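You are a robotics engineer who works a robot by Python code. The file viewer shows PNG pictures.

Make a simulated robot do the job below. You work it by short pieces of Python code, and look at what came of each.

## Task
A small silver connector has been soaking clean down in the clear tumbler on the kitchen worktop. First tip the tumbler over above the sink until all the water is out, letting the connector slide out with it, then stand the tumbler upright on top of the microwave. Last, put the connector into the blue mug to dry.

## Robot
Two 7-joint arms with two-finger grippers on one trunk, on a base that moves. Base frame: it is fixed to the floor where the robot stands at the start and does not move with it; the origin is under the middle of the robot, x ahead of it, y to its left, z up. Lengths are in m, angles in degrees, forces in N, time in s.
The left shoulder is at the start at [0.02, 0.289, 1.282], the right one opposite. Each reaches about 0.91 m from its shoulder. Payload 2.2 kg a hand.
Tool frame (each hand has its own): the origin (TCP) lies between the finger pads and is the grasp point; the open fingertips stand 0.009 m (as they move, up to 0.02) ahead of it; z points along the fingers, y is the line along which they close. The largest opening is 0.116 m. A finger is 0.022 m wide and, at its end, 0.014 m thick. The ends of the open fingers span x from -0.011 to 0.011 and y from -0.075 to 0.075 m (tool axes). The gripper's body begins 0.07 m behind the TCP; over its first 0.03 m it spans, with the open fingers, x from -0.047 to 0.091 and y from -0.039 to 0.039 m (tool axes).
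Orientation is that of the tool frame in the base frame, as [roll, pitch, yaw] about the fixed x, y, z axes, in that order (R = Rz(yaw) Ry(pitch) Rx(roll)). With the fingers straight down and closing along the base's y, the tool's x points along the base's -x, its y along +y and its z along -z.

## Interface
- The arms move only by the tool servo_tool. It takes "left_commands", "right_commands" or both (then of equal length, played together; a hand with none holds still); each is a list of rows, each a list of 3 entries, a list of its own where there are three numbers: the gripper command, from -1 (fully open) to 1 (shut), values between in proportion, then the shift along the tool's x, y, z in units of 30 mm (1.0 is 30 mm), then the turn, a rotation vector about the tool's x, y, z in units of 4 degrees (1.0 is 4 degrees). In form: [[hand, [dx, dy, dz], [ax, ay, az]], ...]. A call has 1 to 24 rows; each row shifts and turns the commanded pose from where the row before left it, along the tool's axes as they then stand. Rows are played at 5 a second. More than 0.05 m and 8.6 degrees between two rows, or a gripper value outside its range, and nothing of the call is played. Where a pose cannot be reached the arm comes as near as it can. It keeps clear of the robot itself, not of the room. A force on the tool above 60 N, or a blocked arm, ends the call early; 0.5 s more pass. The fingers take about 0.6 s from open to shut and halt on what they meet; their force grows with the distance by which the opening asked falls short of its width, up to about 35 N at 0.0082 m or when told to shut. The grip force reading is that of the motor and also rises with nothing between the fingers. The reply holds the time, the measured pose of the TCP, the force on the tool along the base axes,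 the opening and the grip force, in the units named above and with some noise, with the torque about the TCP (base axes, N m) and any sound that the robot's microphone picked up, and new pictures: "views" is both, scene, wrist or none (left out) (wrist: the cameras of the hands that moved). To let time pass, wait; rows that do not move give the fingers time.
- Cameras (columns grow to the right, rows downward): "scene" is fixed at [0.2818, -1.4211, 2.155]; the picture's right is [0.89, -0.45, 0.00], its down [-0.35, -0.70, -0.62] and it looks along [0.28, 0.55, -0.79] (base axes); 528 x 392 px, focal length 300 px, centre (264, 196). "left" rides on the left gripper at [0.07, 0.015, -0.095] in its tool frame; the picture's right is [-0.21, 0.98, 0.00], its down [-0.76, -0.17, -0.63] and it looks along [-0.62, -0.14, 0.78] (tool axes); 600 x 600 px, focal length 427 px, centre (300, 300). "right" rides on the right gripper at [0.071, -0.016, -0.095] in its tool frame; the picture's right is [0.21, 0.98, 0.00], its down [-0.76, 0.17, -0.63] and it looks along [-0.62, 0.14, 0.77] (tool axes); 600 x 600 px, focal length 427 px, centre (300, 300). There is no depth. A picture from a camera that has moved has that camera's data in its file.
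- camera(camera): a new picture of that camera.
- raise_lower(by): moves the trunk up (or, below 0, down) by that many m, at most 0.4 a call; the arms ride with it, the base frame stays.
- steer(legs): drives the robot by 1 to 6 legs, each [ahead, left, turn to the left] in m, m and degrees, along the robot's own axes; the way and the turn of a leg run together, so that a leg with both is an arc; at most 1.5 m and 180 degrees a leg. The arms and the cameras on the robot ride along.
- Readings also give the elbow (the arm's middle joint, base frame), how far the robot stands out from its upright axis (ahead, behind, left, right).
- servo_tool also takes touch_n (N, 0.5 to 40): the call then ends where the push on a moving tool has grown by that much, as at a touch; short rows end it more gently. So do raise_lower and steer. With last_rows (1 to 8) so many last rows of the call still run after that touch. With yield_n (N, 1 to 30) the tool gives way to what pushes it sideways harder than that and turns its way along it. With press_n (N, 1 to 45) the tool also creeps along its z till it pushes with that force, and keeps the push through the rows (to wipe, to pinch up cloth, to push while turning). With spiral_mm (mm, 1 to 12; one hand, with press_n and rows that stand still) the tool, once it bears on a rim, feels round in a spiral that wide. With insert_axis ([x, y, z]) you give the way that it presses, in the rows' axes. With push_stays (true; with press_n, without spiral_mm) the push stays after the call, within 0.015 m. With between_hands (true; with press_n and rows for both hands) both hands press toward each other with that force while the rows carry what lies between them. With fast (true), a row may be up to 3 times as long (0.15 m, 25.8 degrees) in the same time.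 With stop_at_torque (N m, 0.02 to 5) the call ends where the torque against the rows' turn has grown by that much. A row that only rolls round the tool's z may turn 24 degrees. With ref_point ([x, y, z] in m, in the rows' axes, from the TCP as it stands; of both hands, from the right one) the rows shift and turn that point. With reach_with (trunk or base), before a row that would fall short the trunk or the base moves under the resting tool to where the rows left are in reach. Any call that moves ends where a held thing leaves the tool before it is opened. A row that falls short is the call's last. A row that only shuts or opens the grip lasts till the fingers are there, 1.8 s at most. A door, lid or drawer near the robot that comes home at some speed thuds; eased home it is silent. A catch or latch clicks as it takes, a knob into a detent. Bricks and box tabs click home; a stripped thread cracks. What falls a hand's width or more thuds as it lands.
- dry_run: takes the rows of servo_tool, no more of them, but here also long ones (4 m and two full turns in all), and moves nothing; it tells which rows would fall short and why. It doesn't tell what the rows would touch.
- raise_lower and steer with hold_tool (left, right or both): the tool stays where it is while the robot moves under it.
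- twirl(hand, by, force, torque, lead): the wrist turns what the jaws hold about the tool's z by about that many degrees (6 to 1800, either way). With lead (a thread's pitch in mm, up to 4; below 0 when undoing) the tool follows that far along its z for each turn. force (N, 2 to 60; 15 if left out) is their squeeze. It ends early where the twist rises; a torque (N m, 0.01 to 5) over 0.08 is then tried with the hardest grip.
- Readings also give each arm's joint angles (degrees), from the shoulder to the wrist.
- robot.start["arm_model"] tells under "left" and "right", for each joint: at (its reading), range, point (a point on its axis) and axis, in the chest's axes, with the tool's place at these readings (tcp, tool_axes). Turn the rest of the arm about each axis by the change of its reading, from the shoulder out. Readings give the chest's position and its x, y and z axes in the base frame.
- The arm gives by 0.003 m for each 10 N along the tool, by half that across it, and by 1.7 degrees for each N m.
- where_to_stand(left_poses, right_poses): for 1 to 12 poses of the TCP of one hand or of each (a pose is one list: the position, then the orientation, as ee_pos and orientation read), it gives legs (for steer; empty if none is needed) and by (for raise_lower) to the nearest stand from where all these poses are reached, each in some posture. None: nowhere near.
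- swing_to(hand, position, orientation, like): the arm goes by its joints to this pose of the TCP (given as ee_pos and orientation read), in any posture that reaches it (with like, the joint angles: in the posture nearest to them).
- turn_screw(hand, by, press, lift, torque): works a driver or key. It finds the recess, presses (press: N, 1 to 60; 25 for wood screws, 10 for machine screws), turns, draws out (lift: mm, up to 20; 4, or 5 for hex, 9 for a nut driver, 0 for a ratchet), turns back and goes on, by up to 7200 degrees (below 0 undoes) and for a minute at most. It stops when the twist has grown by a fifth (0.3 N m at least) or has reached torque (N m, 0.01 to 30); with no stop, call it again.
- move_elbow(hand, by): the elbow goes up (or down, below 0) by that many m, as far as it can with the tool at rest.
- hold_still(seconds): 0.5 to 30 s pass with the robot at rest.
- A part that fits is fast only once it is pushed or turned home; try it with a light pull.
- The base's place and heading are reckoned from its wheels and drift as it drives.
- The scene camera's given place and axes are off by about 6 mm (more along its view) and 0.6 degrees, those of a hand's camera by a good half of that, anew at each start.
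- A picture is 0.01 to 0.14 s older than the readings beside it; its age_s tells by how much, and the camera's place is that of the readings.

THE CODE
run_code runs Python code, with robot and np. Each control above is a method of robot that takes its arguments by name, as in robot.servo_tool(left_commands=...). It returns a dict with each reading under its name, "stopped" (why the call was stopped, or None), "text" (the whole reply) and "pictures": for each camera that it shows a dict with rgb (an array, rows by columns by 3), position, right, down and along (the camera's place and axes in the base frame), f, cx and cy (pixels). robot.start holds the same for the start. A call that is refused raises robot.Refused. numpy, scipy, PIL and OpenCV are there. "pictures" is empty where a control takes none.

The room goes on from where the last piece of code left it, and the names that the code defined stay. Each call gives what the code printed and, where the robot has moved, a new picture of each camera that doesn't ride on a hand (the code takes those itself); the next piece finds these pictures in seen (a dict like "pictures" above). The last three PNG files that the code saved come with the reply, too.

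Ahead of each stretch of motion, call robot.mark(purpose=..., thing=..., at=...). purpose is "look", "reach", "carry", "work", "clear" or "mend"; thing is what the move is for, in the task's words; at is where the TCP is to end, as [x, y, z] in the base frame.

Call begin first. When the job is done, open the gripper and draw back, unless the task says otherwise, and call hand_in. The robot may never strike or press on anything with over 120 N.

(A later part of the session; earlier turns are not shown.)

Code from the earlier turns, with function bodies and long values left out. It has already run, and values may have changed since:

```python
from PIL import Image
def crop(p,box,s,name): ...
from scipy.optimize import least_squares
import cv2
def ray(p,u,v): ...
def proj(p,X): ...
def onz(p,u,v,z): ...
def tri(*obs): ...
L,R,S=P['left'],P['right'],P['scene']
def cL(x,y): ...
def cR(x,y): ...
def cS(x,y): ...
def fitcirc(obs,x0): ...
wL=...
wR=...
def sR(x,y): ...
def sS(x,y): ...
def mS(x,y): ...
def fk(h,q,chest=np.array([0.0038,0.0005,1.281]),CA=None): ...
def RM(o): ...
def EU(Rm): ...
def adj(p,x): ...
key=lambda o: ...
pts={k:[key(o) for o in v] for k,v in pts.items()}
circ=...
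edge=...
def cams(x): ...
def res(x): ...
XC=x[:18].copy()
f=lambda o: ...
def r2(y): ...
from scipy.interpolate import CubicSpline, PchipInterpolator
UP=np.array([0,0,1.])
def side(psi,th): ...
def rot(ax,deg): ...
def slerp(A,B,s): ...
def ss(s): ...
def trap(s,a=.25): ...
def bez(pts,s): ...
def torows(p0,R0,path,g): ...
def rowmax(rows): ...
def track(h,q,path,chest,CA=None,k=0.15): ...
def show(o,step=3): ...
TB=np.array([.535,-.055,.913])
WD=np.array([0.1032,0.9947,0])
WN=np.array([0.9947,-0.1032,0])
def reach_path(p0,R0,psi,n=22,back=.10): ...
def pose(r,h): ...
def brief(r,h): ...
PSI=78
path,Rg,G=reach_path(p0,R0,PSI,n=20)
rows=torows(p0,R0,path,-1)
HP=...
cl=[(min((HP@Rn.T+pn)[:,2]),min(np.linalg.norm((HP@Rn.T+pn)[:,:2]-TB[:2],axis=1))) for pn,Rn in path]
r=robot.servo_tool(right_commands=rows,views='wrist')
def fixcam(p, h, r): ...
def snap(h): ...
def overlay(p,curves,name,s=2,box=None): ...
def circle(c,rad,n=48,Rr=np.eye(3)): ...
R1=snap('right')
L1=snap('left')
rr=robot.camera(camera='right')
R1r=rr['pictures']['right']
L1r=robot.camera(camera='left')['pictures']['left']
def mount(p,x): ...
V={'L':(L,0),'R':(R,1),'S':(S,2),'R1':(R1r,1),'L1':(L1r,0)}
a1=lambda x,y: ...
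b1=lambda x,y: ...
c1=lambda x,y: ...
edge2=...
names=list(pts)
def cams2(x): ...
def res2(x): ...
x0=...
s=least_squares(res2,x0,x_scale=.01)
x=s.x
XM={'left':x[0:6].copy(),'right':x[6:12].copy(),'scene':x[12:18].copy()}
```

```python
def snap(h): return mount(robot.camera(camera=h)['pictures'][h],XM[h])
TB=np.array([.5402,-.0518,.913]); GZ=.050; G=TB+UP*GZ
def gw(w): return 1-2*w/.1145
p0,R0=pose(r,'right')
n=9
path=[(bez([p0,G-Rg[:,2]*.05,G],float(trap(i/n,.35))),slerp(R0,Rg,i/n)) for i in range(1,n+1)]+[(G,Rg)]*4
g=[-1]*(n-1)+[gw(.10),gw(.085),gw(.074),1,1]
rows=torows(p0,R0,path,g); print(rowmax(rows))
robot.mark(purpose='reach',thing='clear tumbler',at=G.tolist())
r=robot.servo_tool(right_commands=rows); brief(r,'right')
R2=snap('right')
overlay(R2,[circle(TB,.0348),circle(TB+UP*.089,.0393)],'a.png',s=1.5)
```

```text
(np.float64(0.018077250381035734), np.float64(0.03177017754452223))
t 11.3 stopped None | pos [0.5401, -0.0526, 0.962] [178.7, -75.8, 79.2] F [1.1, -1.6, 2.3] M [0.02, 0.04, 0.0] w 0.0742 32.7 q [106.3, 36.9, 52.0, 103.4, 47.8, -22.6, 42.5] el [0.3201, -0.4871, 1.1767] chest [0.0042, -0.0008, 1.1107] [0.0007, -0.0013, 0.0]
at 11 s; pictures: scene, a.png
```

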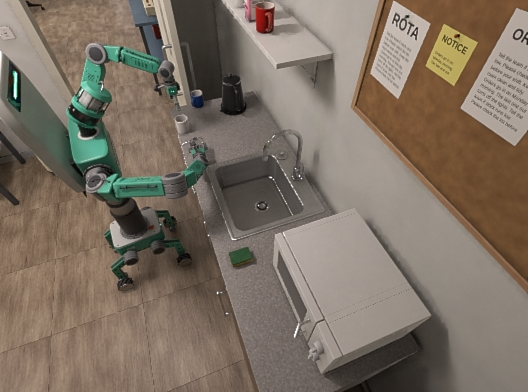

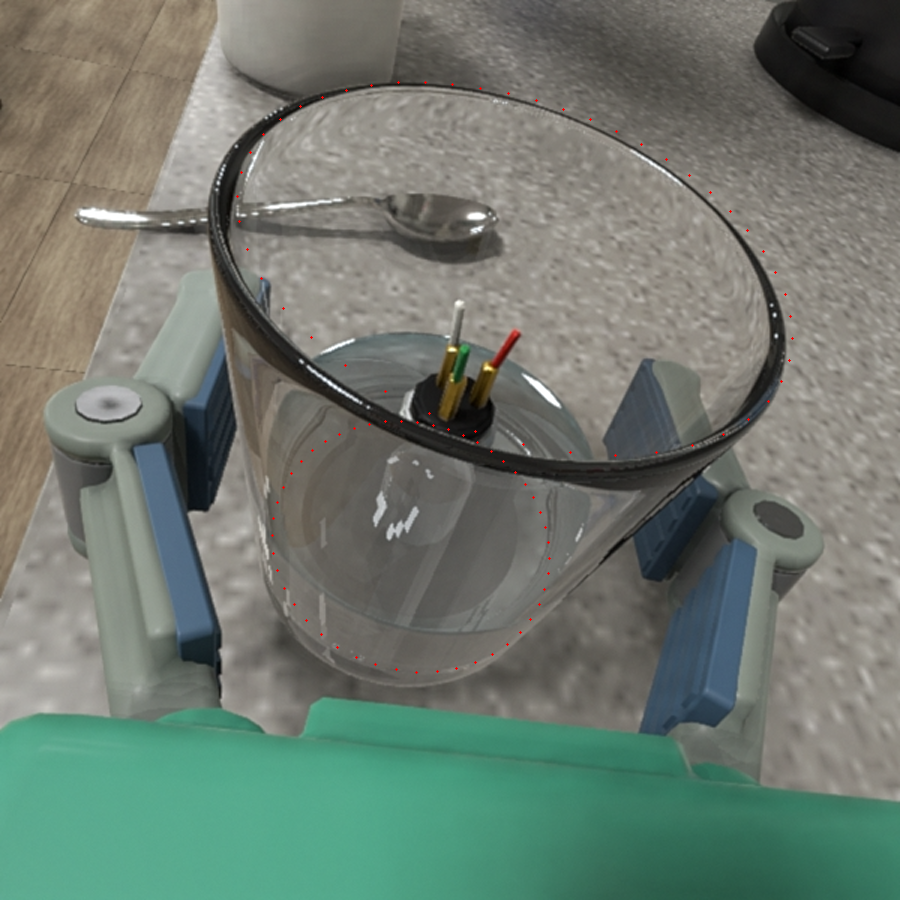

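```python
pg,Rgr=pose(r,'right')       # tumbler is upright in this tool orientation
A_T=Rgr.T@UP                 # tumbler axis in the tool frame
KK=np.cross(UP,WD)
O_S=np.array([.562,-.2185,0]) # basin's inner front-left corner
def basin_uv(X): d=np.atleast_2d(X)-O_S; return d@WN,-(d@WD)
BW,BL,ZF,ZW=.364,.455,.745,.917
def clear(X):
    X=np.atleast_2d(X);u,v=basin_uv(X); ins=np.minimum(np.minimum(u,BW-u),np.minimum(v,BL-v)); h=X[:,2]-ZW
    d=np.where(ins>0,np.where(h>0,np.hypot(ins,h),np.minimum(ins,X[:,2]-ZF)),h)
    return np.where(u<-.11,np.hypot(-.11-u,np.maximum(h,0)),d)
TAP=np.array([[.767,-.474,z] for z in np.linspace(1.11,1.2,6)]+[[.78,-.476,1.235],[.81,-.479,1.26],[.85,-.483,1.27],[.885,-.487,1.265]])
def tumbpts(p,Rr):
    Q=Rr@Rgr.T; return np.vstack([circle([0,0,-.05],.035,16),circle([0,0,.04],.0393,16)])@Q.T+p
def check(h,q,path,chest,tumb=True,CA=None,hp=HP):
    o=track(h,q,path,chest,CA); out=[]
    for (pn,Rn),(qq,e,el,wr) in zip(path,o):
        hand=hp@Rn.T+pn; arm=np.linspace(el,wr,8)
        dt=min(np.linalg.norm(hand[:,None]-TAP,axis=2).min(),np.linalg.norm(arm[:,None]-TAP,axis=2).min()-.05)-.012
        out.append([clear(hand).min(),clear(arm).min()-.05,clear(tumbpts(pn,Rn)).min() if tumb else 1,dt,e])
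    return np.array(out),o
PP=np.array([.648,-.435,.85])
def spl(W,n,a=.25):
    W=np.array(W,float); t=np.r_[0,np.cumsum(np.linalg.norm(np.diff(W,axis=0),axis=1))]; cs=CubicSpline(t/t[-1],W,bc_type='natural')
    return [cs(float(trap(i/n,a))) for i in range(1,n+1)]
def bezlen(W,n,a=.25):
    sv=np.linspace(0,1,300); B=np.array([bez(W,s) for s in sv]); t=np.r_[0,np.cumsum(np.linalg.norm(np.diff(B,axis=0),axis=1))]; t/=t[-1]
    return [bez(W,np.interp(float(trap(i/n,a)),t,sv)) for i in range(1,n+1)]
n=24
Ps=bezlen([pg,pg+UP*.09,[.56,-.12,1.04],[.645,-.40,1.06],[.648,-.435,1.0],PP],n,.22)
path1=[(Ps[i],rot(KK,45*ss((i+1-12)/12))@Rgr) for i in range(n)]
def pourpose(T):
    z=np.interp(T,[45,90,130],[.85,.828,.835]); y=np.interp(T,[45,90,130],[-.435,-.44,-.43])
    return np.array([.648,y,z]),rot(KK,T)@Rgr
path2=[pourpose(T) for T in range(50,136,5)]
chest=np.array(r['chest position'])+[.005,0,-.002]
cc,o=check('right',r['right_joint angles'],path1+path2,chest)
for (pn,Rn),c,oo in zip(path1+path2,cc,o): print(pn.round(3),c.round(3),oo[0].round(0),oo[2].round(2))
rows=torows(pg,Rgr,path1,1); print(rowmax(rows))
print(robot.dry_run(right_commands=torows(pg,Rgr,(path1+path2)[1::2],1))['text'])
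```

```text
[ 0.54  -0.053  0.965] [ 0.016  0.049 -0.002  0.283  0.   ] [107.  37.  52. 103.  48. -23.  43.] [ 0.32 -0.49  1.18]
[ 0.54  -0.053  0.973] [0.025 0.057 0.006 0.282 0.   ] [108.  37.  51. 104.  47. -23.  44.] [ 0.32 -0.49  1.19]
[ 0.541 -0.056  0.987] [0.038 0.071 0.02  0.279 0.   ] [110.  37.  50. 104.  47. -23.  46.] [ 0.32 -0.49  1.2 ]
[ 0.544 -0.064  1.004] [0.055 0.088 0.037 0.271 0.   ] [114.  37.  49. 104.  46. -25.  49.] [ 0.31 -0.49  1.21]
[ 0.549 -0.084  1.019] [0.07  0.102 0.052 0.255 0.   ] [117.  38.  46. 103.  44. -28.  52.] [ 0.3  -0.5   1.23]
[ 0.557 -0.11   1.028] [0.08  0.112 0.061 0.234 0.   ] [120.  40.  42. 102.  42. -32.  56.] [ 0.29 -0.5   1.24]
[ 0.565 -0.138  1.033] [0.085 0.117 0.066 0.213 0.   ] [122.  41.  39.  99.  39. -36.  58.] [ 0.28 -0.51  1.24]
[ 0.574 -0.166  1.036] [0.087 0.12  0.069 0.194 0.   ] [123.  42.  37.  97.  37. -41.  60.] [ 0.28 -0.52  1.24]
[ 0.582 -0.194  1.037] [0.088 0.121 0.07  0.178 0.   ] [123.  43.  35.  94.  35. -45.  62.] [ 0.27 -0.53  1.24]
[ 0.59  -0.222  1.036] [0.087 0.12  0.069 0.165 0.   ] [123.  44.  34.  90.  33. -49.  64.] [ 0.27 -0.53  1.24]
[ 0.598 -0.25   1.034] [0.085 0.119 0.067 0.152 0.   ] [122.  45.  33.  86.  31. -53.  65.] [ 0.27 -0.54  1.23]
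[ 0.606 -0.278  1.03 ] [0.082 0.117 0.065 0.139 0.   ] [121.  46.  32.  82.  30. -58.  66.] [ 0.27 -0.54  1.22]
[ 0.614 -0.306  1.025] [0.078 0.116 0.063 0.123 0.   ] [120.  46.  32.  77.  28. -62.  66.] [ 0.27 -0.54  1.22]
[ 0.622 -0.333  1.017] [0.076 0.12  0.062 0.112 0.   ] [119.  46.  30.  72.  26. -65.  68.] [ 0.27 -0.54  1.21]
[ 0.629 -0.359  1.006] [0.073 0.125 0.061 0.105 0.   ] [118.  45.  29.  66.  23. -68.  69.] [ 0.28 -0.54  1.21]
[ 0.636 -0.384  0.991] [0.059 0.128 0.061 0.099 0.   ] [116.  44.  28.  61.  21. -71.  69.] [ 0.28 -0.53  1.21]
[ 0.641 -0.405  0.971] [0.042 0.128 0.063 0.091 0.   ] [114.  42.  26.  57.  18. -72.  69.] [ 0.29 -0.52  1.2 ]
[ 0.645 -0.42   0.947] [0.028 0.124 0.068 0.087 0.   ] [113.  41.  24.  54.  16. -71.  69.] [ 0.3  -0.52  1.19]
[ 0.647 -0.429  0.919] [0.029 0.115 0.071 0.093 0.   ] [111.  39.  22.  53.  13. -69.  68.] [ 0.31 -0.51  1.19]
[ 0.648 -0.433  0.894] [0.025 0.106 0.07  0.105 0.   ] [111.  38.  20.  54.  11. -66.  68.] [ 0.31 -0.5   1.19]
[ 0.648 -0.434  0.875] [0.026 0.099 0.069 0.112 0.   ] [110.  36.  19.  55.   9. -62.  68.] [ 0.32 -0.49  1.19]
[ 0.648 -0.435  0.861] [0.026 0.094 0.056 0.112 0.   ] [110.  35.  17.  56.   7. -60.  69.] [ 0.32 -0.49  1.19]
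[ 0.648 -0.435  0.853] [0.026 0.091 0.048 0.106 0.   ] [111.  34.  16.  56.   7. -58.  70.] [ 0.32 -0.48  1.19]
[ 0.648 -0.435  0.85 ] [0.026 0.09  0.045 0.105 0.   ] [111.  33.  15.  57.   6. -57.  70.] [ 0.33 -0.48  1.19]
[ 0.648 -0.436  0.848] [0.026 0.095 0.044 0.094 0.   ] [112.  31.  13.  59.   4. -54.  72.] [ 0.33 -0.47  1.2 ]
[ 0.648 -0.436  0.845] [0.026 0.099 0.043 0.088 0.   ] [114.  28.  10.  60.   2. -52.  75.] [ 0.33 -0.46  1.21]
[ 0.648 -0.437  0.843] [0.026 0.101 0.043 0.086 0.   ] [115.  25.   7.  62.   0. -49.  77.] [ 0.34 -0.44  1.22]
[ 0.648 -0.437  0.84 ] [0.026 0.103 0.043 0.089 0.   ] [115.  22.   4.  63.  -2. -47.  80.] [ 0.34 -0.42  1.23]
[ 0.648 -0.438  0.838] [0.026 0.103 0.043 0.097 0.   ] [116.  19.   1.  64.  -3. -45.  83.] [ 0.35 -0.41  1.23]
[ 0.648 -0.438  0.835] [0.026 0.102 0.044 0.095 0.   ] [116.  15.  -2.  65.  -5. -44.  86.] [ 0.35 -0.39  1.23]
[ 0.648 -0.439  0.833] [0.026 0.099 0.045 0.09  0.   ] [116.  12.  -5.  66.  -6. -43.  89.] [ 0.36 -0.36  1.24]
[ 0.648 -0.439  0.83 ] [0.026 0.096 0.046 0.09  0.   ] [115.   8.  -8.  66.  -8. -42.  92.] [ 0.36 -0.34  1.23]
[ 0.648 -0.44   0.828] [0.026 0.091 0.044 0.096 0.   ] [114.   4. -11.  67.  -9. -41.  95.] [ 0.37 -0.32  1.23]
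[ 0.648 -0.439  0.829] [0.026 0.087 0.041 0.106 0.   ] [113.   0. -13.  67. -11. -42.  99.] [ 0.37 -0.3   1.22]
[ 0.648 -0.438  0.83 ] [0.026 0.083 0.039 0.12  0.   ] [112.  -3. -16.  66. -13. -42. 102.] [ 0.37 -0.28  1.22]
[ 0.648 -0.436  0.831] [0.026 0.077 0.038 0.137 0.   ] [111.  -6. -19.  66. -15. -43. 106.] [ 0.37 -0.26  1.21]
[ 0.648 -0.435  0.831] [0.026 0.071 0.036 0.155 0.   ] [109.  -9. -21.  65. -17. -45. 109.] [ 0.38 -0.24  1.2 ]
[ 0.648 -0.434  0.832] [0.026 0.056 0.035 0.165 0.   ] [107. -12. -23.  64. -20. -47. 113.] [ 0.38 -0.23  1.19]
[ 0.648 -0.432  0.833] [0.026 0.038 0.034 0.175 0.   ] [105. -14. -25.  63. -23. -49. 116.] [ 0.38 -0.21  1.18]
[ 0.648 -0.431  0.834] [0.026 0.019 0.034 0.187 0.   ] [103. -16. -26.  62. -26. -52. 120.] [ 0.38 -0.2   1.16]
[ 0.648 -0.43   0.835] [0.019 0.001 0.034 0.2   0.   ] [101. -17. -27.  60. -30. -55. 123.] [ 0.38 -0.2   1.15]
[ 0.648 -0.43   0.835] [-0.001 -0.017  0.034  0.211  0.   ] [ 99. -18. -28.  58. -34. -58. 125.] [ 0.38 -0.19  1.14]
(np.float64(0.02936159987719371), np.float64(5.572916666666671))
every row is in reach
at 11 s; pictures: scene
```

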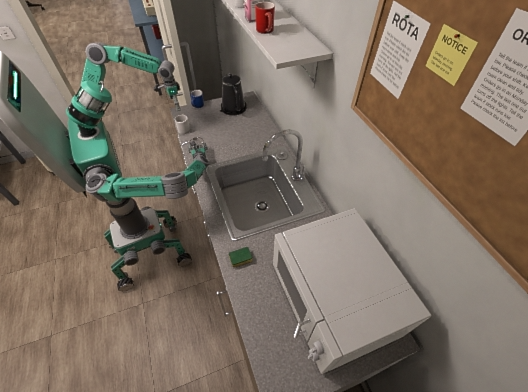

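```python
PP=np.array([.650,-.44,.85])
Ps=bezlen([pg,pg+UP*.09,[.56,-.12,1.04],[.647,-.405,1.06],[.650,-.44,1.0],PP],n,.22)
path1=[(Ps[i],rot(KK,45*ss((i+1-12)/12))@Rgr) for i in range(n)]
rows=torows(pg,Rgr,path1,1); print(rowmax(rows))
robot.mark(purpose='carry',thing='clear tumbler',at=PP.tolist())
r=robot.servo_tool(right_commands=rows); brief(r,'right')
R3=snap('right'); Image.fromarray(R3['rgb']).resize((900,900),Image.BICUBIC).save('a.png')
S3=snap('scene'); crop(S3,(160,110,340,260),6,'b.png')
```

```text
(np.float64(0.029620844638128873), np.float64(5.572916666666671))
t 14.0 stopped stopped in row 12 (right hand): the held thing left the tool; the commanded pose is now the measured one | pos [0.5882, -0.2221, 1.036] [-179.3, -75.5, 76.9] F [0.0, 0.0, -0.8] M [0.0, 0.0, 0.0] w 0.0 28.2 q [124.7, 43.4, 31.7, 90.4, 34.7, -49.5, 62.8] el [0.2608, -0.5261, 1.2476] chest [0.0038, -0.001, 1.1107] [0.0007, -0.0011, 0.0]
at 14 s; pictures: scene, a.png, b.png
```

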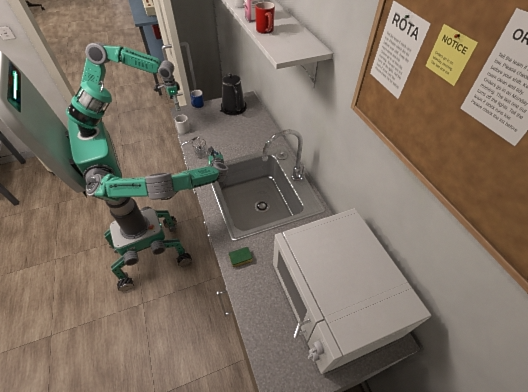

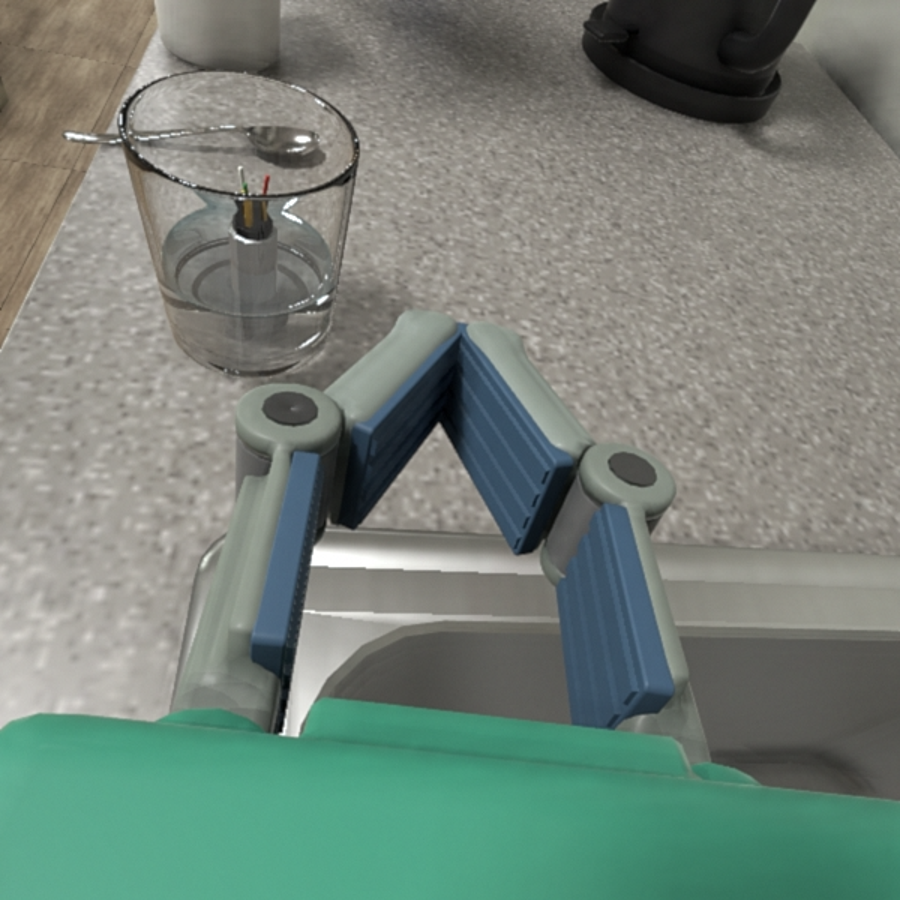

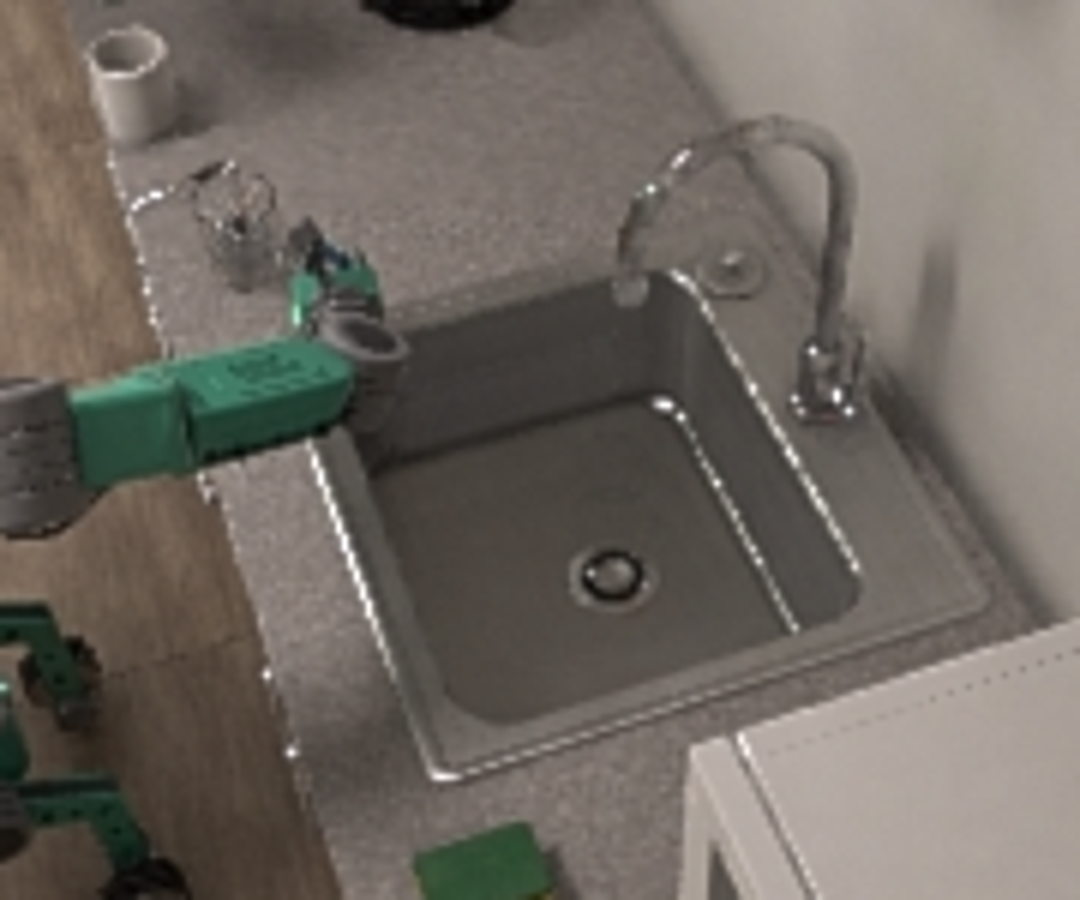

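```python
print(r['text'])
crop(R3,(30,20,290,280),4,'a.png')
L3=snap('left'); Image.fromarray(L3['rgb']).resize((900,900),Image.BICUBIC).save('b.png')
crop(R2,(0,150,600,500),2.2,'c.png')
```

```text
time: 14.0
left_ee_pos: [0.5119, 0.192, 1.1213]
left_orientation: [-179.9, 0.0, -180.0]
left_force: [-0.3, 0.7, -0.6]
left_moment: [-0.02, 0.04, 0.01]
left_width: 0.1145
left_finger_force: 0.0
left_joint angles: [151.5, 11.2, 28.5, 89.4, -23.6, -70.7, 29.6]
left_elbow: [0.2159, 0.3429, 1.4142]
right_ee_pos: [0.5882, -0.2221, 1.036]
right_orientation: [-179.3, -75.5, 76.9]
right_force: [0.0, 0.0, -0.8]
right_moment: [0.0, 0.0, 0.0]
right_width: 0.0
right_finger_force: 28.2
right_joint angles: [124.7, 43.4, 31.7, 90.4, 34.7, -49.5, 62.8]
right_elbow: [0.2608, -0.5261, 1.2476]
right joints allow a turn about the tool's z of: [130.0, -290.0]
trunk travel left (down, up): [-0.255, 0.235]
robot x, y, heading: [0.0007, -0.0011, 0.0]
stands out: [0.617, 0.275, 0.417, 0.61]
chest position: [0.0038, -0.001, 1.1107]
chest axes: [[1.0, -0.0002, -0.0039], [0.0002, 1.0, 0.001], [0.0039, -0.001, 1.0]]
stopped in row 12 (right hand): the held thing left the tool; the commanded pose is now the measured one
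at 14 s; pictures: a.png, b.png, c.png
```

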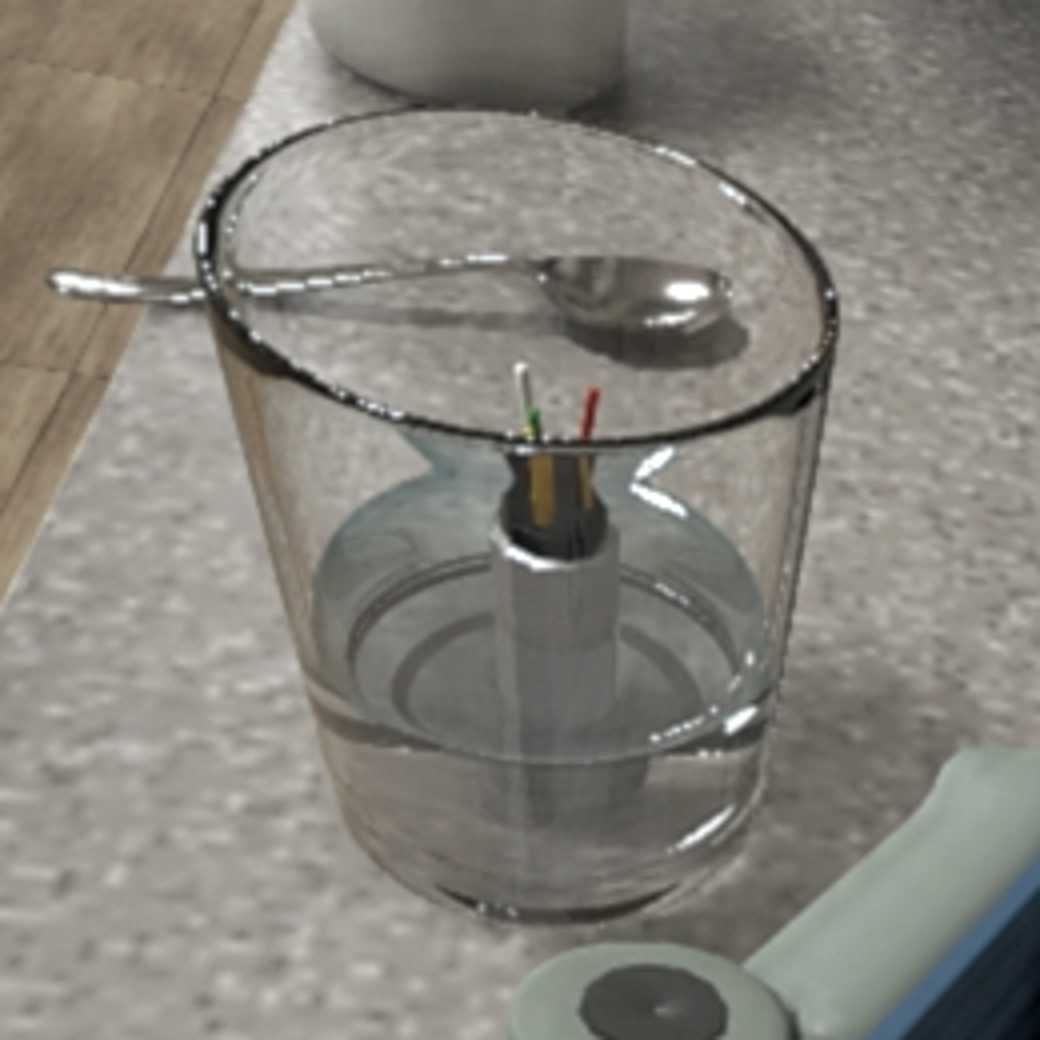

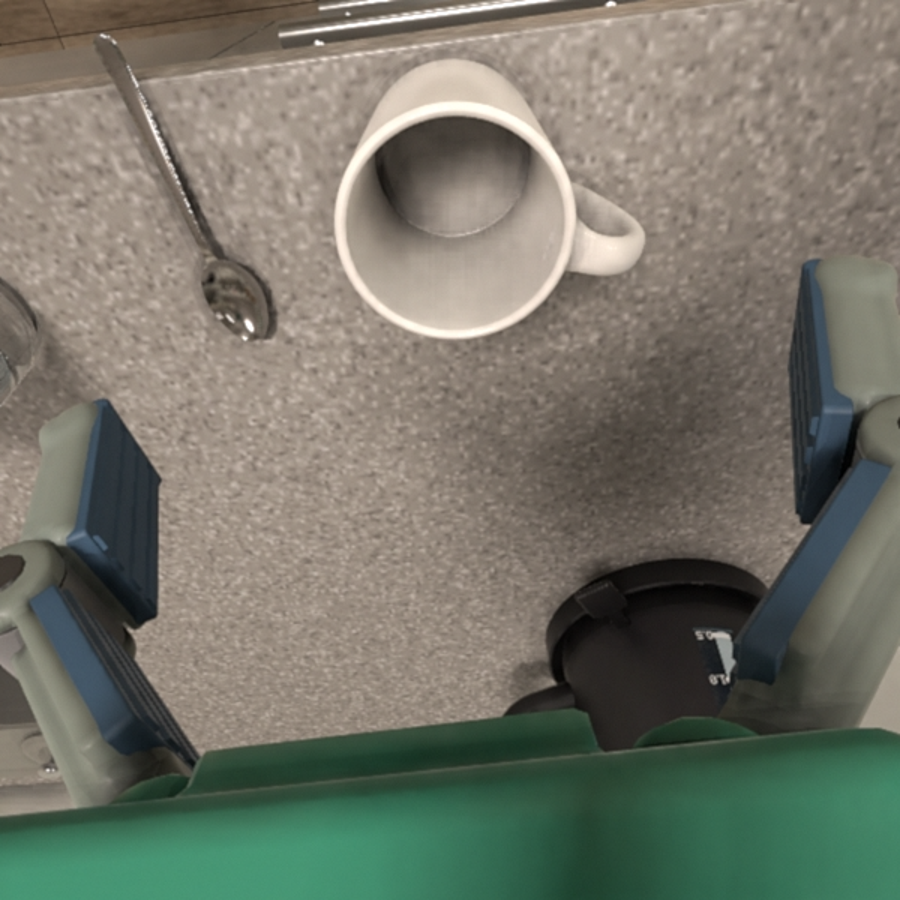

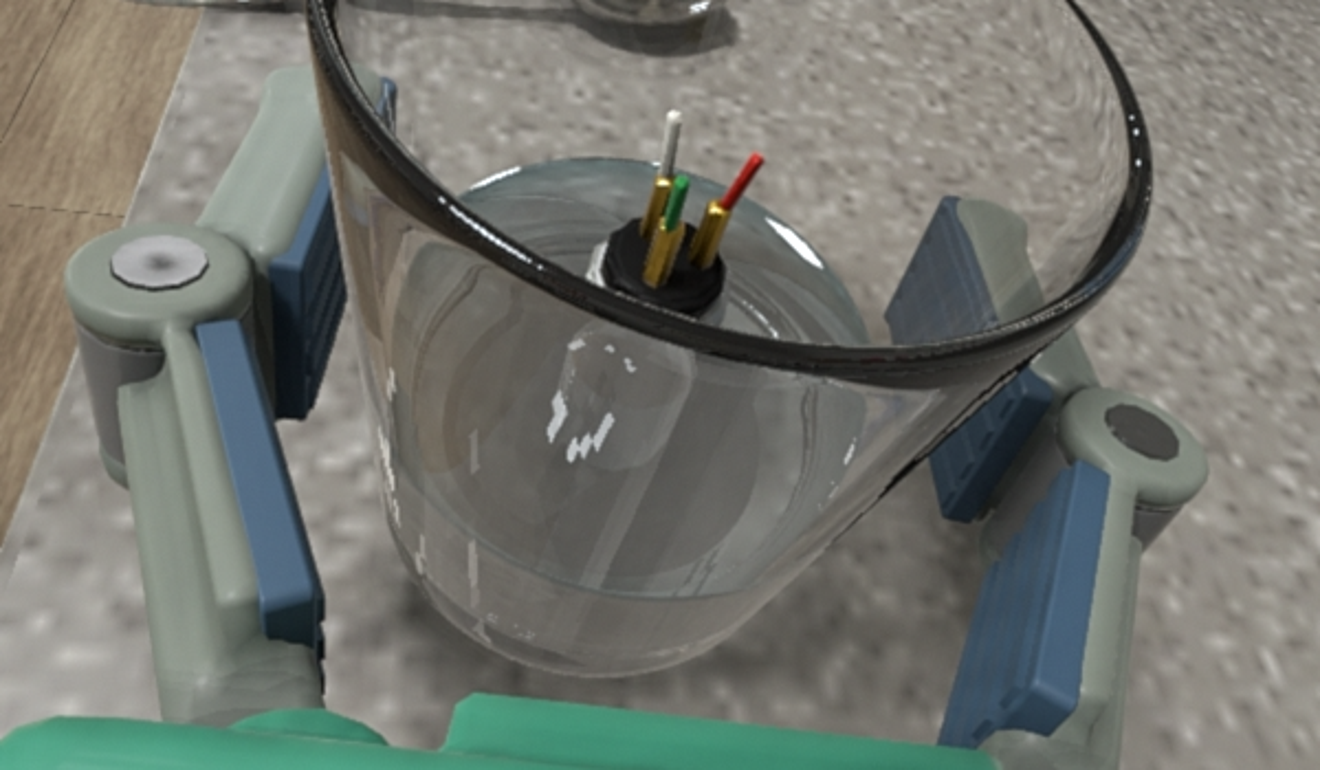

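```python
rim3=[(R3,30+x/4,20+y/4) for x,y in [(205,240),(235,178),(320,125),(430,108),(540,116),(660,150),(760,215),(825,290),(828,350),(790,395),(700,433),(600,445),(500,440),(400,420),(300,378),(230,310)]]
def fitz(obs,z,x0):
    def rs(x): return [(np.hypot(*(onz(p,u,v,z)[:2]-x[:2]))-x[2])*1000 for p,u,v in obs]
    s=least_squares(rs,x0); return s.x,np.std(s.fun)
print(fitz(rim3,1.002,[.54,-.05,.04]))
print(fitz([(R3,30+x/4,20+y/4) for x,y in [(350,830),(400,880),(480,915),(570,925),(660,910),(730,865),(762,805)]],.913,[.54,-.05,.035]))
# pads in the tool frame
pc=np.array([0.071,-0.016,-0.095])
def toolcam(p,pp,Rr):
    q=dict(p); q['position']=Rr.T@(p['position']-pp)
    for k in('right','down','along'): q[k]=Rr.T@p[k]
    return q
p3,Rt3=pose(r,'right'); TC=toolcam(R3,p3,Rt3); print(TC['position'],TC['right'],TC['down'],TC['along'])
def onx(p,u,v,x): o,d=ray(p,u,v); return (o+d*(x-o[0])/d[0])*1000
print('open L',onx(TC,66,181,.011),onx(TC,54,277,.011),'R',onx(TC,519,272,.011),onx(TC,535,360,.011),'disc',onx(TC,-4,285,.0125),onx(TC,586,385,.0125))
print('grip L',onx(TC,180,188,.011),onx(TC,298/2.2,150+262/2.2,.011),'R',onx(TC,945/2.2,150+198/2.2,.011),onx(TC,1040/2.2,150+388/2.2,.011),'disc',onx(TC,160/2.2,150+262/2.2,.0125),onx(TC,1142/2.2,150+432/2.2,.0125))
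print('shut L',onx(TC,461/1.5,328/1.5,.011),onx(TC,372/1.5,428/1.5,.011),'R',onx(TC,463/1.5,328/1.5,.011),onx(TC,560/1.5,462/1.5,.011),'disc',onx(TC,290/1.5,408/1.5,.0125),onx(TC,632/1.5,468/1.5,.0125))
print('prox grip L',onx(TC,240/2.2,150+322/2.2,.011),onx(TC,310/2.2,150+595/2.2,.011),'R',onx(TC,1078/2.2,150+463/2.2,.011),onx(TC,1035/2.2,150+695/2.2,.011))
rim2=[(R2,x/1.5,y/1.5) for x,y in [(215,200),(245,135),(320,93),(400,84),(500,96),(600,128),(700,195),(760,270),(780,340),(760,395),(700,448),(600,467),(500,458),(400,425),(300,360),(235,280)]]
c2=fitz(rim2,1.002,[.54,-.05,.04]); print(c2, Rgr.T@(np.r_[c2[0][:2],pg[2]]-pg))
```

```text
(array([ 0.5451, -0.0708,  0.0389]), np.float64(0.800727896427969))
(array([ 0.5459, -0.071 ,  0.0351]), np.float64(0.11793453534890616))
[ 0.0692 -0.0167 -0.1002] [ 0.2235  0.9747 -0.0007] [-0.7585  0.1735 -0.6281] [-0.6121  0.1409  0.7781]
open L [ 11.     -65.8165   5.7808] [ 11.     -52.4514 -32.7272] R [11.     65.0406  6.1557] [ 11.      51.7896 -32.9074] disc [ 12.5    -59.2748 -39.292 ] [ 12.5     59.787  -39.9425]
grip L [ 11.     -38.5405  15.0189] [ 11.     -39.0795 -25.7405] R [11.     38.0525 14.8668] [ 11.      39.1222 -24.6191] disc [ 12.5    -49.4448 -31.1759] [ 12.5     47.7623 -30.8823]
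shut L [11.     -1.0989 12.3588] [ 11.     -15.184  -24.3743] R [11.     -0.6931 12.5281] [ 11.      14.0961 -24.4252] disc [ 12.5    -27.17   -25.1132] [ 12.5     25.3058 -24.6385]
prox grip L [ 11.     -41.1547 -35.615 ] [ 11.     -27.8099 -61.7723] R [ 11.      39.4797 -35.6077] [ 11.      25.7728 -62.2538]
(array([ 0.5375, -0.0532,  0.0394]), np.float64(0.3395756561341045)) [-0.0003 -0.0024 -0.0011]
at 14 s; pictures: none, as the robot has not moved
```

```python
TB=np.array([.5448,-.0712,.913]); G=TB+UP*.048+np.array([np.cos(np.radians(PSI)),np.sin(np.radians(PSI)),0])*.004
p0,R0=pose(r,'right')
n=16
Ps=bezlen([p0,G-Rg[:,2]*.13+UP*.005,G-Rg[:,2]*.09,G],n,.3)
path=[(Ps[i],slerp(R0,Rg,min(1,(i+1)/8))) for i in range(n)]+[(G,Rg)]*7
g=[-1]*(n-1)+[gw(.10),gw(.088),gw(.08),gw(.072),1,1,1,1]
rows=torows(p0,R0,path,g); print(rowmax(rows),len(rows))
robot.mark(purpose='mend',thing='clear tumbler',at=G.tolist())
r=robot.servo_tool(right_commands=rows); brief(r,'right')
R4=snap('right')
overlay(R4,[circle(TB,.0348),circle(TB+UP*.089,.0393)],'a.png',s=1.5)
```

```text
(np.float64(0.01757642956384492), np.float64(0.0845362313798071)) 23
t 19.8 stopped None | pos [0.5453, -0.068, 0.9635] [-179.7, -76.3, 78.3] F [-0.7, 0.6, 1.3] M [0.01, 0.0, 0.01] w 0.0748 34.0 q [108.4, 36.7, 48.4, 101.5, 47.6, -27.2, 43.7] el [0.3167, -0.4861, 1.1852] chest [0.0039, -0.0007, 1.1107] [0.0007, -0.0013, 0.0]
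at 20 s; pictures: scene, a.png
```

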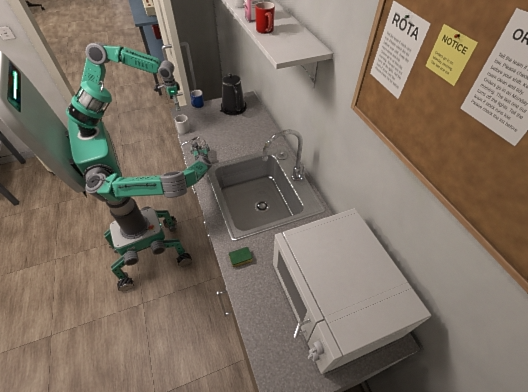

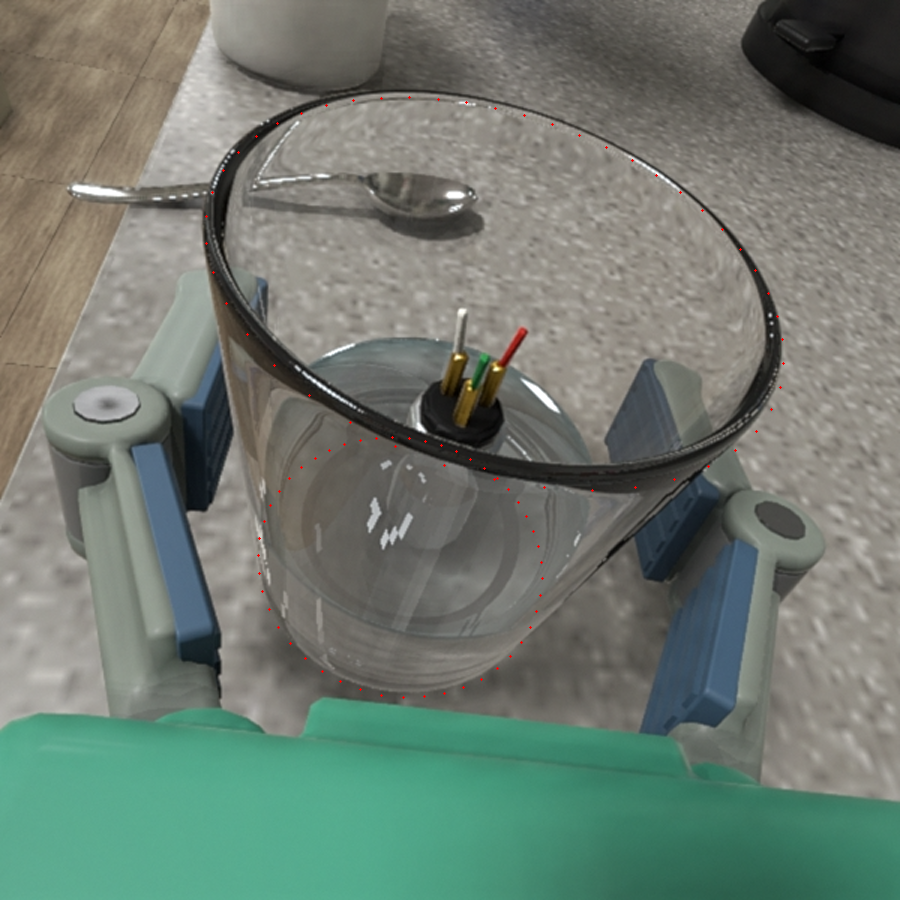

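```python
pg,Rgr=pose(r,'right')
path=[(pg+UP*z,Rgr) for z in (.002,.006,.011,.015,.015,.015,.015)]
robot.mark(purpose='carry',thing='clear tumbler',at=PP.tolist())
r=robot.servo_tool(right_commands=torows(pg,Rgr,path,1)); brief(r,'right'); print(r['text'])
R5=snap('right')
Image.fromarray(np.hstack([R4['rgb'],R5['rgb']])).resize((1600,800),Image.BICUBIC).save('a.png')
```

```text
t 21.3 stopped None | pos [0.5463, -0.0688, 0.9771] [-179.4, -76.4, 77.8] F [0.0, 0.1, -3.4] M [-0.02, 0.05, -0.01] w 0.0748 34.1 q [110.6, 36.9, 47.8, 102.3, 47.5, -27.2, 45.3] el [0.3133, -0.4857, 1.1988] chest [0.0047, -0.0009, 1.1106] [0.0007, -0.0013, 0.0]
time: 21.3
left_ee_pos: [0.512, 0.1913, 1.1198]
left_orientation: [180.0, 0.0, -180.0]
left_force: [-0.1, -0.8, -0.5]
left_mean force: [0.24, -0.12, 0.33]
left_moment: [0.02, -0.02, 0.02]
left_width: 0.1145
left_finger_force: 0.0
left_joint angles: [151.5, 11.0, 28.6, 89.4, -23.5, -70.7, 29.7]
left_elbow: [0.2157, 0.3438, 1.414]
right_ee_pos: [0.5463, -0.0688, 0.9771]
right_orientation: [-179.4, -76.4, 77.8]
right_force: [0.0, 0.1, -3.4]
right_mean force: [-0.08, -0.23, -3.65]
right_moment: [-0.02, 0.05, -0.01]
right_width: 0.0748
right_finger_force: 34.1
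right_joint angles: [110.6, 36.9, 47.8, 102.3, 47.5, -27.2, 45.3]
right_elbow: [0.3133, -0.4857, 1.1988]
right joints allow a turn about the tool's z of: [140.0, -310.0]
trunk travel left (down, up): [-0.255, 0.235]
robot x, y, heading: [0.0007, -0.0013, 0.0]
stands out: [0.601, 0.275, 0.416, 0.573]
chest position: [0.0047, -0.0009, 1.1106]
chest axes: [[1.0, 0.0, -0.0048], [0.0, 1.0, 0.0008], [0.0048, -0.0008, 1.0]]
at 21 s; pictures: scene, a.png
```

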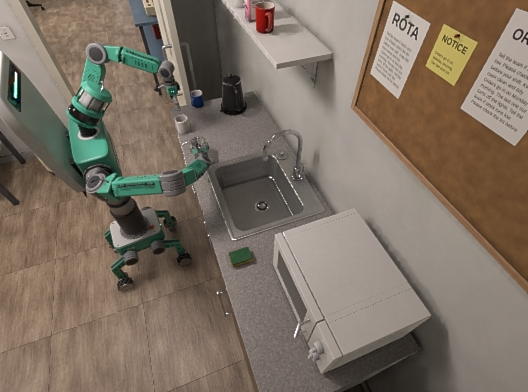

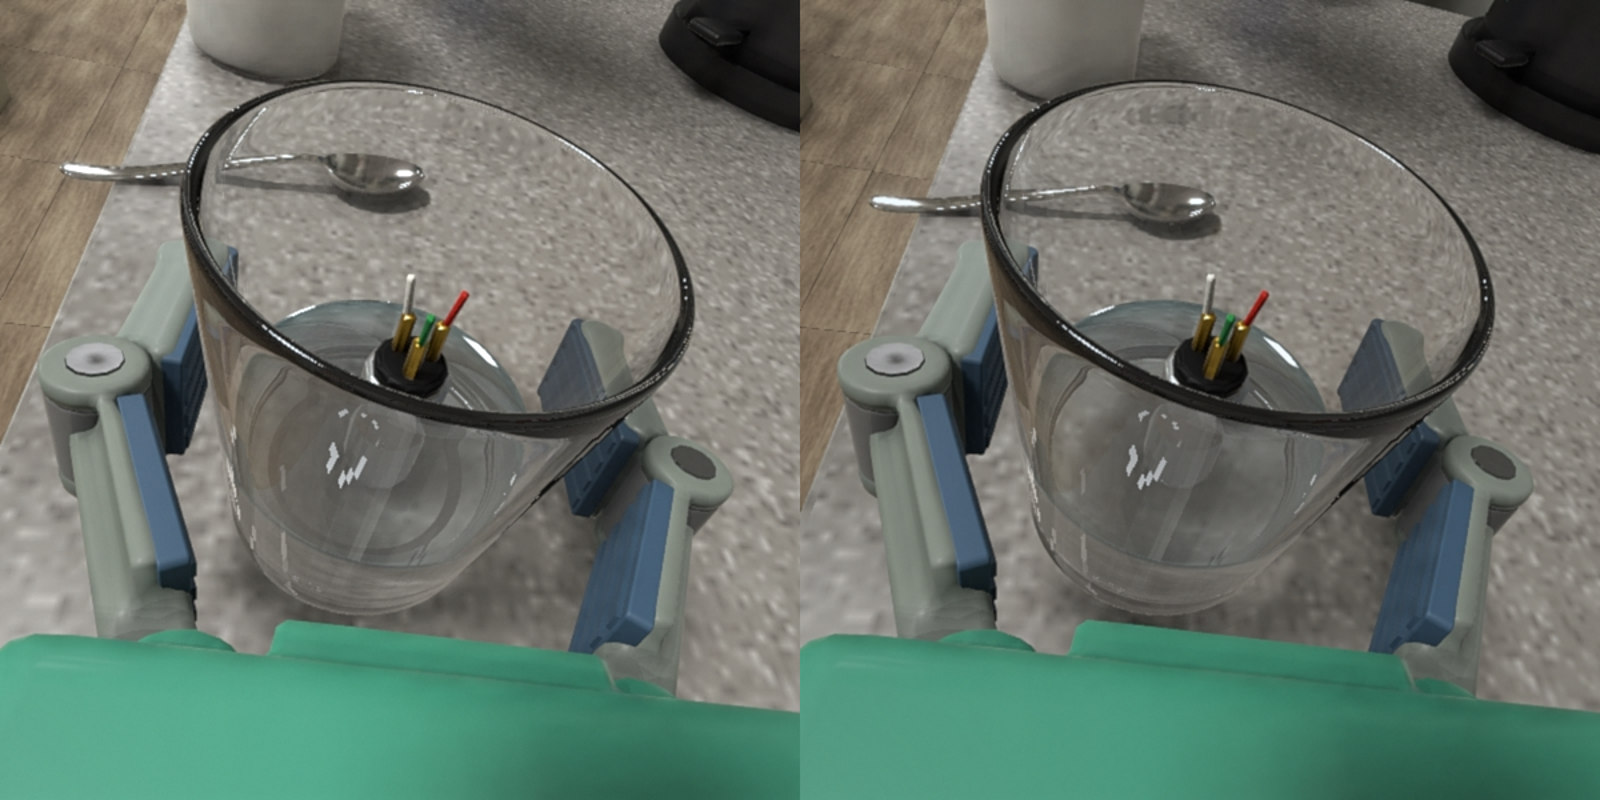

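```python
p0,R0=pose(r,'right')
n=24
Ps=bezlen([p0,p0+[0,-.01,.04],[.57,-.15,1.01],[.647,-.405,1.04],[.650,-.44,1.0],PP],n,.22)
path1=[(Ps[i],rot(KK,45*ss((i+1-12)/12))@Rgr) for i in range(n)]
cc,o=check('right',r['right_joint angles'],path1,np.array(r['chest position'])+[.005,0,-.002])
print(cc.min(0)); print(np.c_[np.array(Ps),cc].round(3)[::2])
rows=torows(p0,R0,path1,1); print(rowmax(rows))
assert cc[:,0].min()>.02 and cc[3:,2].min()>.02
r=robot.servo_tool(right_commands=rows); brief(r,'right')
R6=snap('right'); Image.fromarray(R6['rgb']).resize((900,900),Image.BICUBIC).save('a.png')
S6=snap('scene'); crop(S6,(160,110,340,260),6,'b.png')
```

```text
[0.0284 0.0617 0.0125 0.0842 0.    ]
[[ 0.546 -0.07   0.98   0.03   0.062  0.013  0.264  0.   ]
 [ 0.549 -0.082  0.994  0.045  0.076  0.027  0.253  0.   ]
 [ 0.56  -0.12   1.006  0.057  0.088  0.039  0.223  0.   ]
 [ 0.575 -0.17   1.012  0.063  0.094  0.045  0.188  0.   ]
 [ 0.59  -0.221  1.014  0.065  0.097  0.047  0.162  0.   ]
 [ 0.605 -0.273  1.013  0.064  0.098  0.048  0.14   0.   ]
 [ 0.62  -0.324  1.007  0.063  0.1    0.052  0.114  0.   ]
 [ 0.633 -0.373  0.992  0.061  0.113  0.058  0.1    0.   ]
 [ 0.644 -0.414  0.961  0.037  0.121  0.067  0.085  0.   ]
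 [ 0.649 -0.435  0.913  0.03   0.109  0.074  0.091  0.   ]
 [ 0.65  -0.44   0.873  0.029  0.097  0.067  0.113  0.   ]
 [ 0.65  -0.44   0.853  0.029  0.091  0.047  0.106  0.   ]]
(np.float64(0.02670336897485581), np.float64(5.57291666666667))
t 27.2 stopped None | pos [0.6479, -0.4407, 0.8525] [175.2, -31.4, 82.6] F [-0.1, 0.8, -3.6] M [0.01, -0.02, 0.0] w 0.0748 34.1 q [111.0, 31.1, 10.5, 55.2, 12.5, -59.3, 66.6] el [0.3239, -0.4714, 1.1932] chest [0.0048, -0.0025, 1.1108] [0.0007, -0.0013, 0.0]
at 28 s; pictures: scene, a.png, b.png
```

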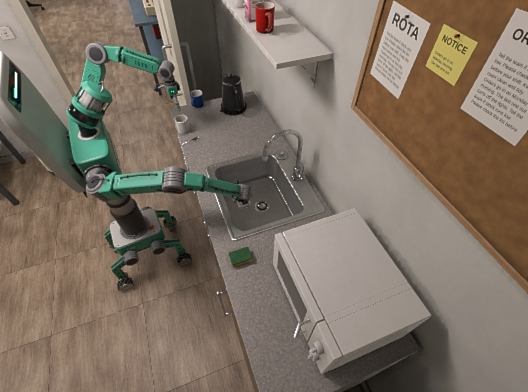

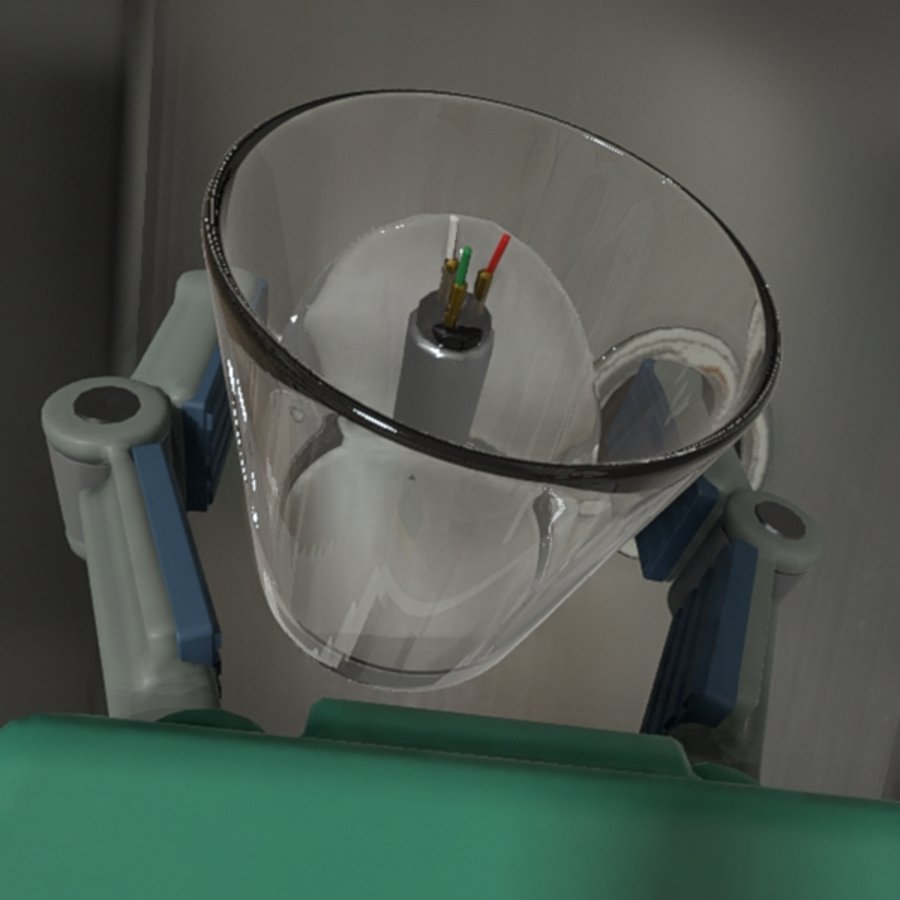

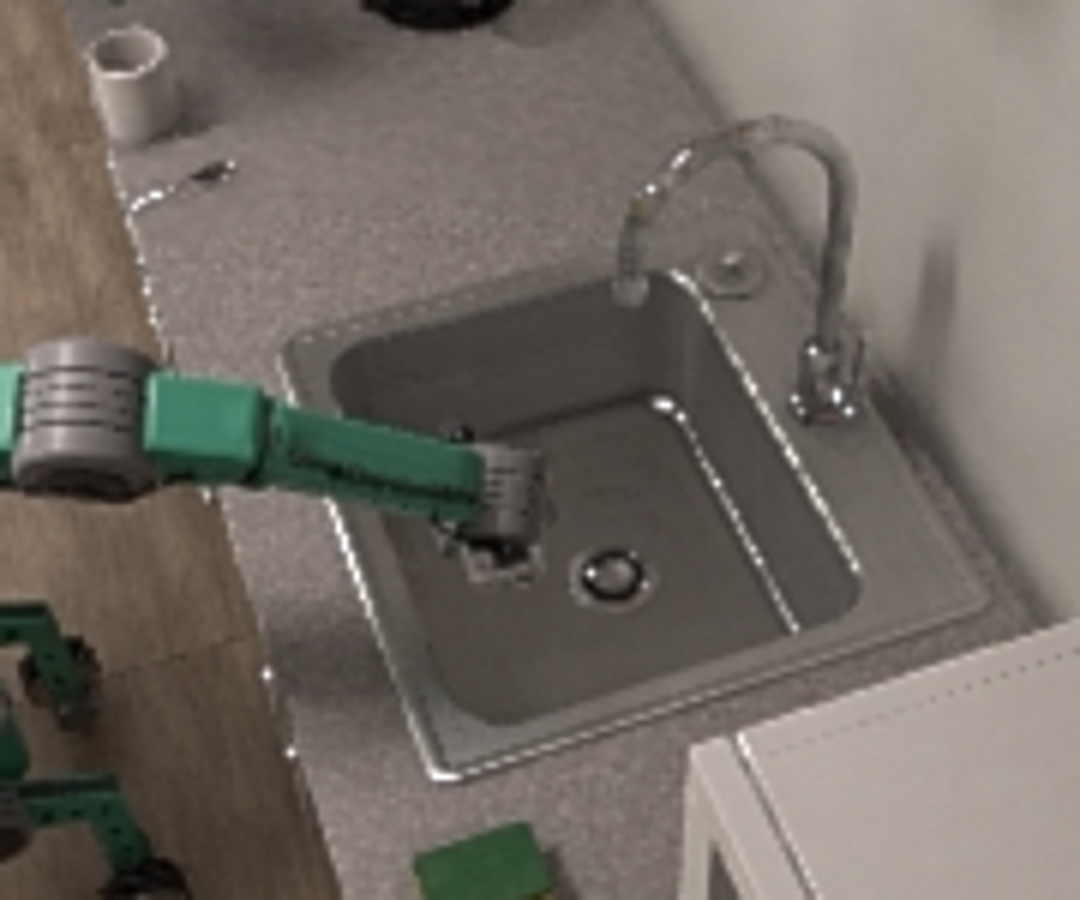

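```python
print('drain check',proj(R6,circle([.757,-.465,.745],.043,8)).round(0)*1.5)
def pourpose(T):
    z=np.interp(T,[45,90,115,135],[.85,.828,.83,.843]); y=np.interp(T,[45,90,115,135],[-.44,-.442,-.45,-.478])
    return np.array([.650,y,z]),rot(KK,T)@Rgr
p0,R0=pose(r,'right')
n=20
path=[pourpose(45+55*float(trap(i/n,.2))) for i in range(1,n+1)]; path+=[path[-1]]*3
cc,o=check('right',r['right_joint angles'],path+[pourpose(T) for T in range(105,136,5)],np.array(r['chest position'])+[.005,0,-.002]); print(cc[:23].min(0)); print(cc[23:].round(3))
robot.mark(purpose='work',thing='clear tumbler',at=path[-1][0].tolist())
r=robot.servo_tool(right_commands=torows(p0,R0,path,1)); brief(r,'right'); print(r.get('right_mean force'))
R7=snap('right'); Image.fromarray(R7['rgb']).resize((900,900),Image.BICUBIC).save('a.png')
S7=snap('scene'); crop(S7,(160,110,340,260),6,'b.png')
```

```text
drain check [[772.5 445.5]
 [751.5 369. ]
 [684.  334.5]
 [607.5 366. ]
 [570.  447. ]
 [597.  525. ]
 [667.5 553.5]
 [738.  520.5]]
[0.0288 0.0864 0.0384 0.0808 0.    ]
[[0.029 0.081 0.036 0.124 0.   ]
 [0.03  0.074 0.034 0.139 0.   ]
 [0.03  0.065 0.033 0.156 0.   ]
 [0.031 0.057 0.034 0.16  0.   ]
 [0.031 0.047 0.037 0.164 0.   ]
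 [0.03  0.038 0.039 0.17  0.   ]
 [0.016 0.029 0.042 0.175 0.   ]]
t 33.2 stopped None | pos [0.6513, -0.4454, 0.8266] [174.3, 23.5, 82.4] F [-0.4, 0.5, -2.6] M [0.03, -0.03, 0.05] w 0.0748 33.4 q [110.5, -3.7, -19.6, 63.9, -6.1, -43.6, 97.9] el [0.3724, -0.2771, 1.2122] chest [0.0061, -0.0009, 1.1116] [0.0007, -0.0013, 0.0]
[0.23, -0.14, -2.51]
at 34 s; pictures: scene, a.png, b.png
```

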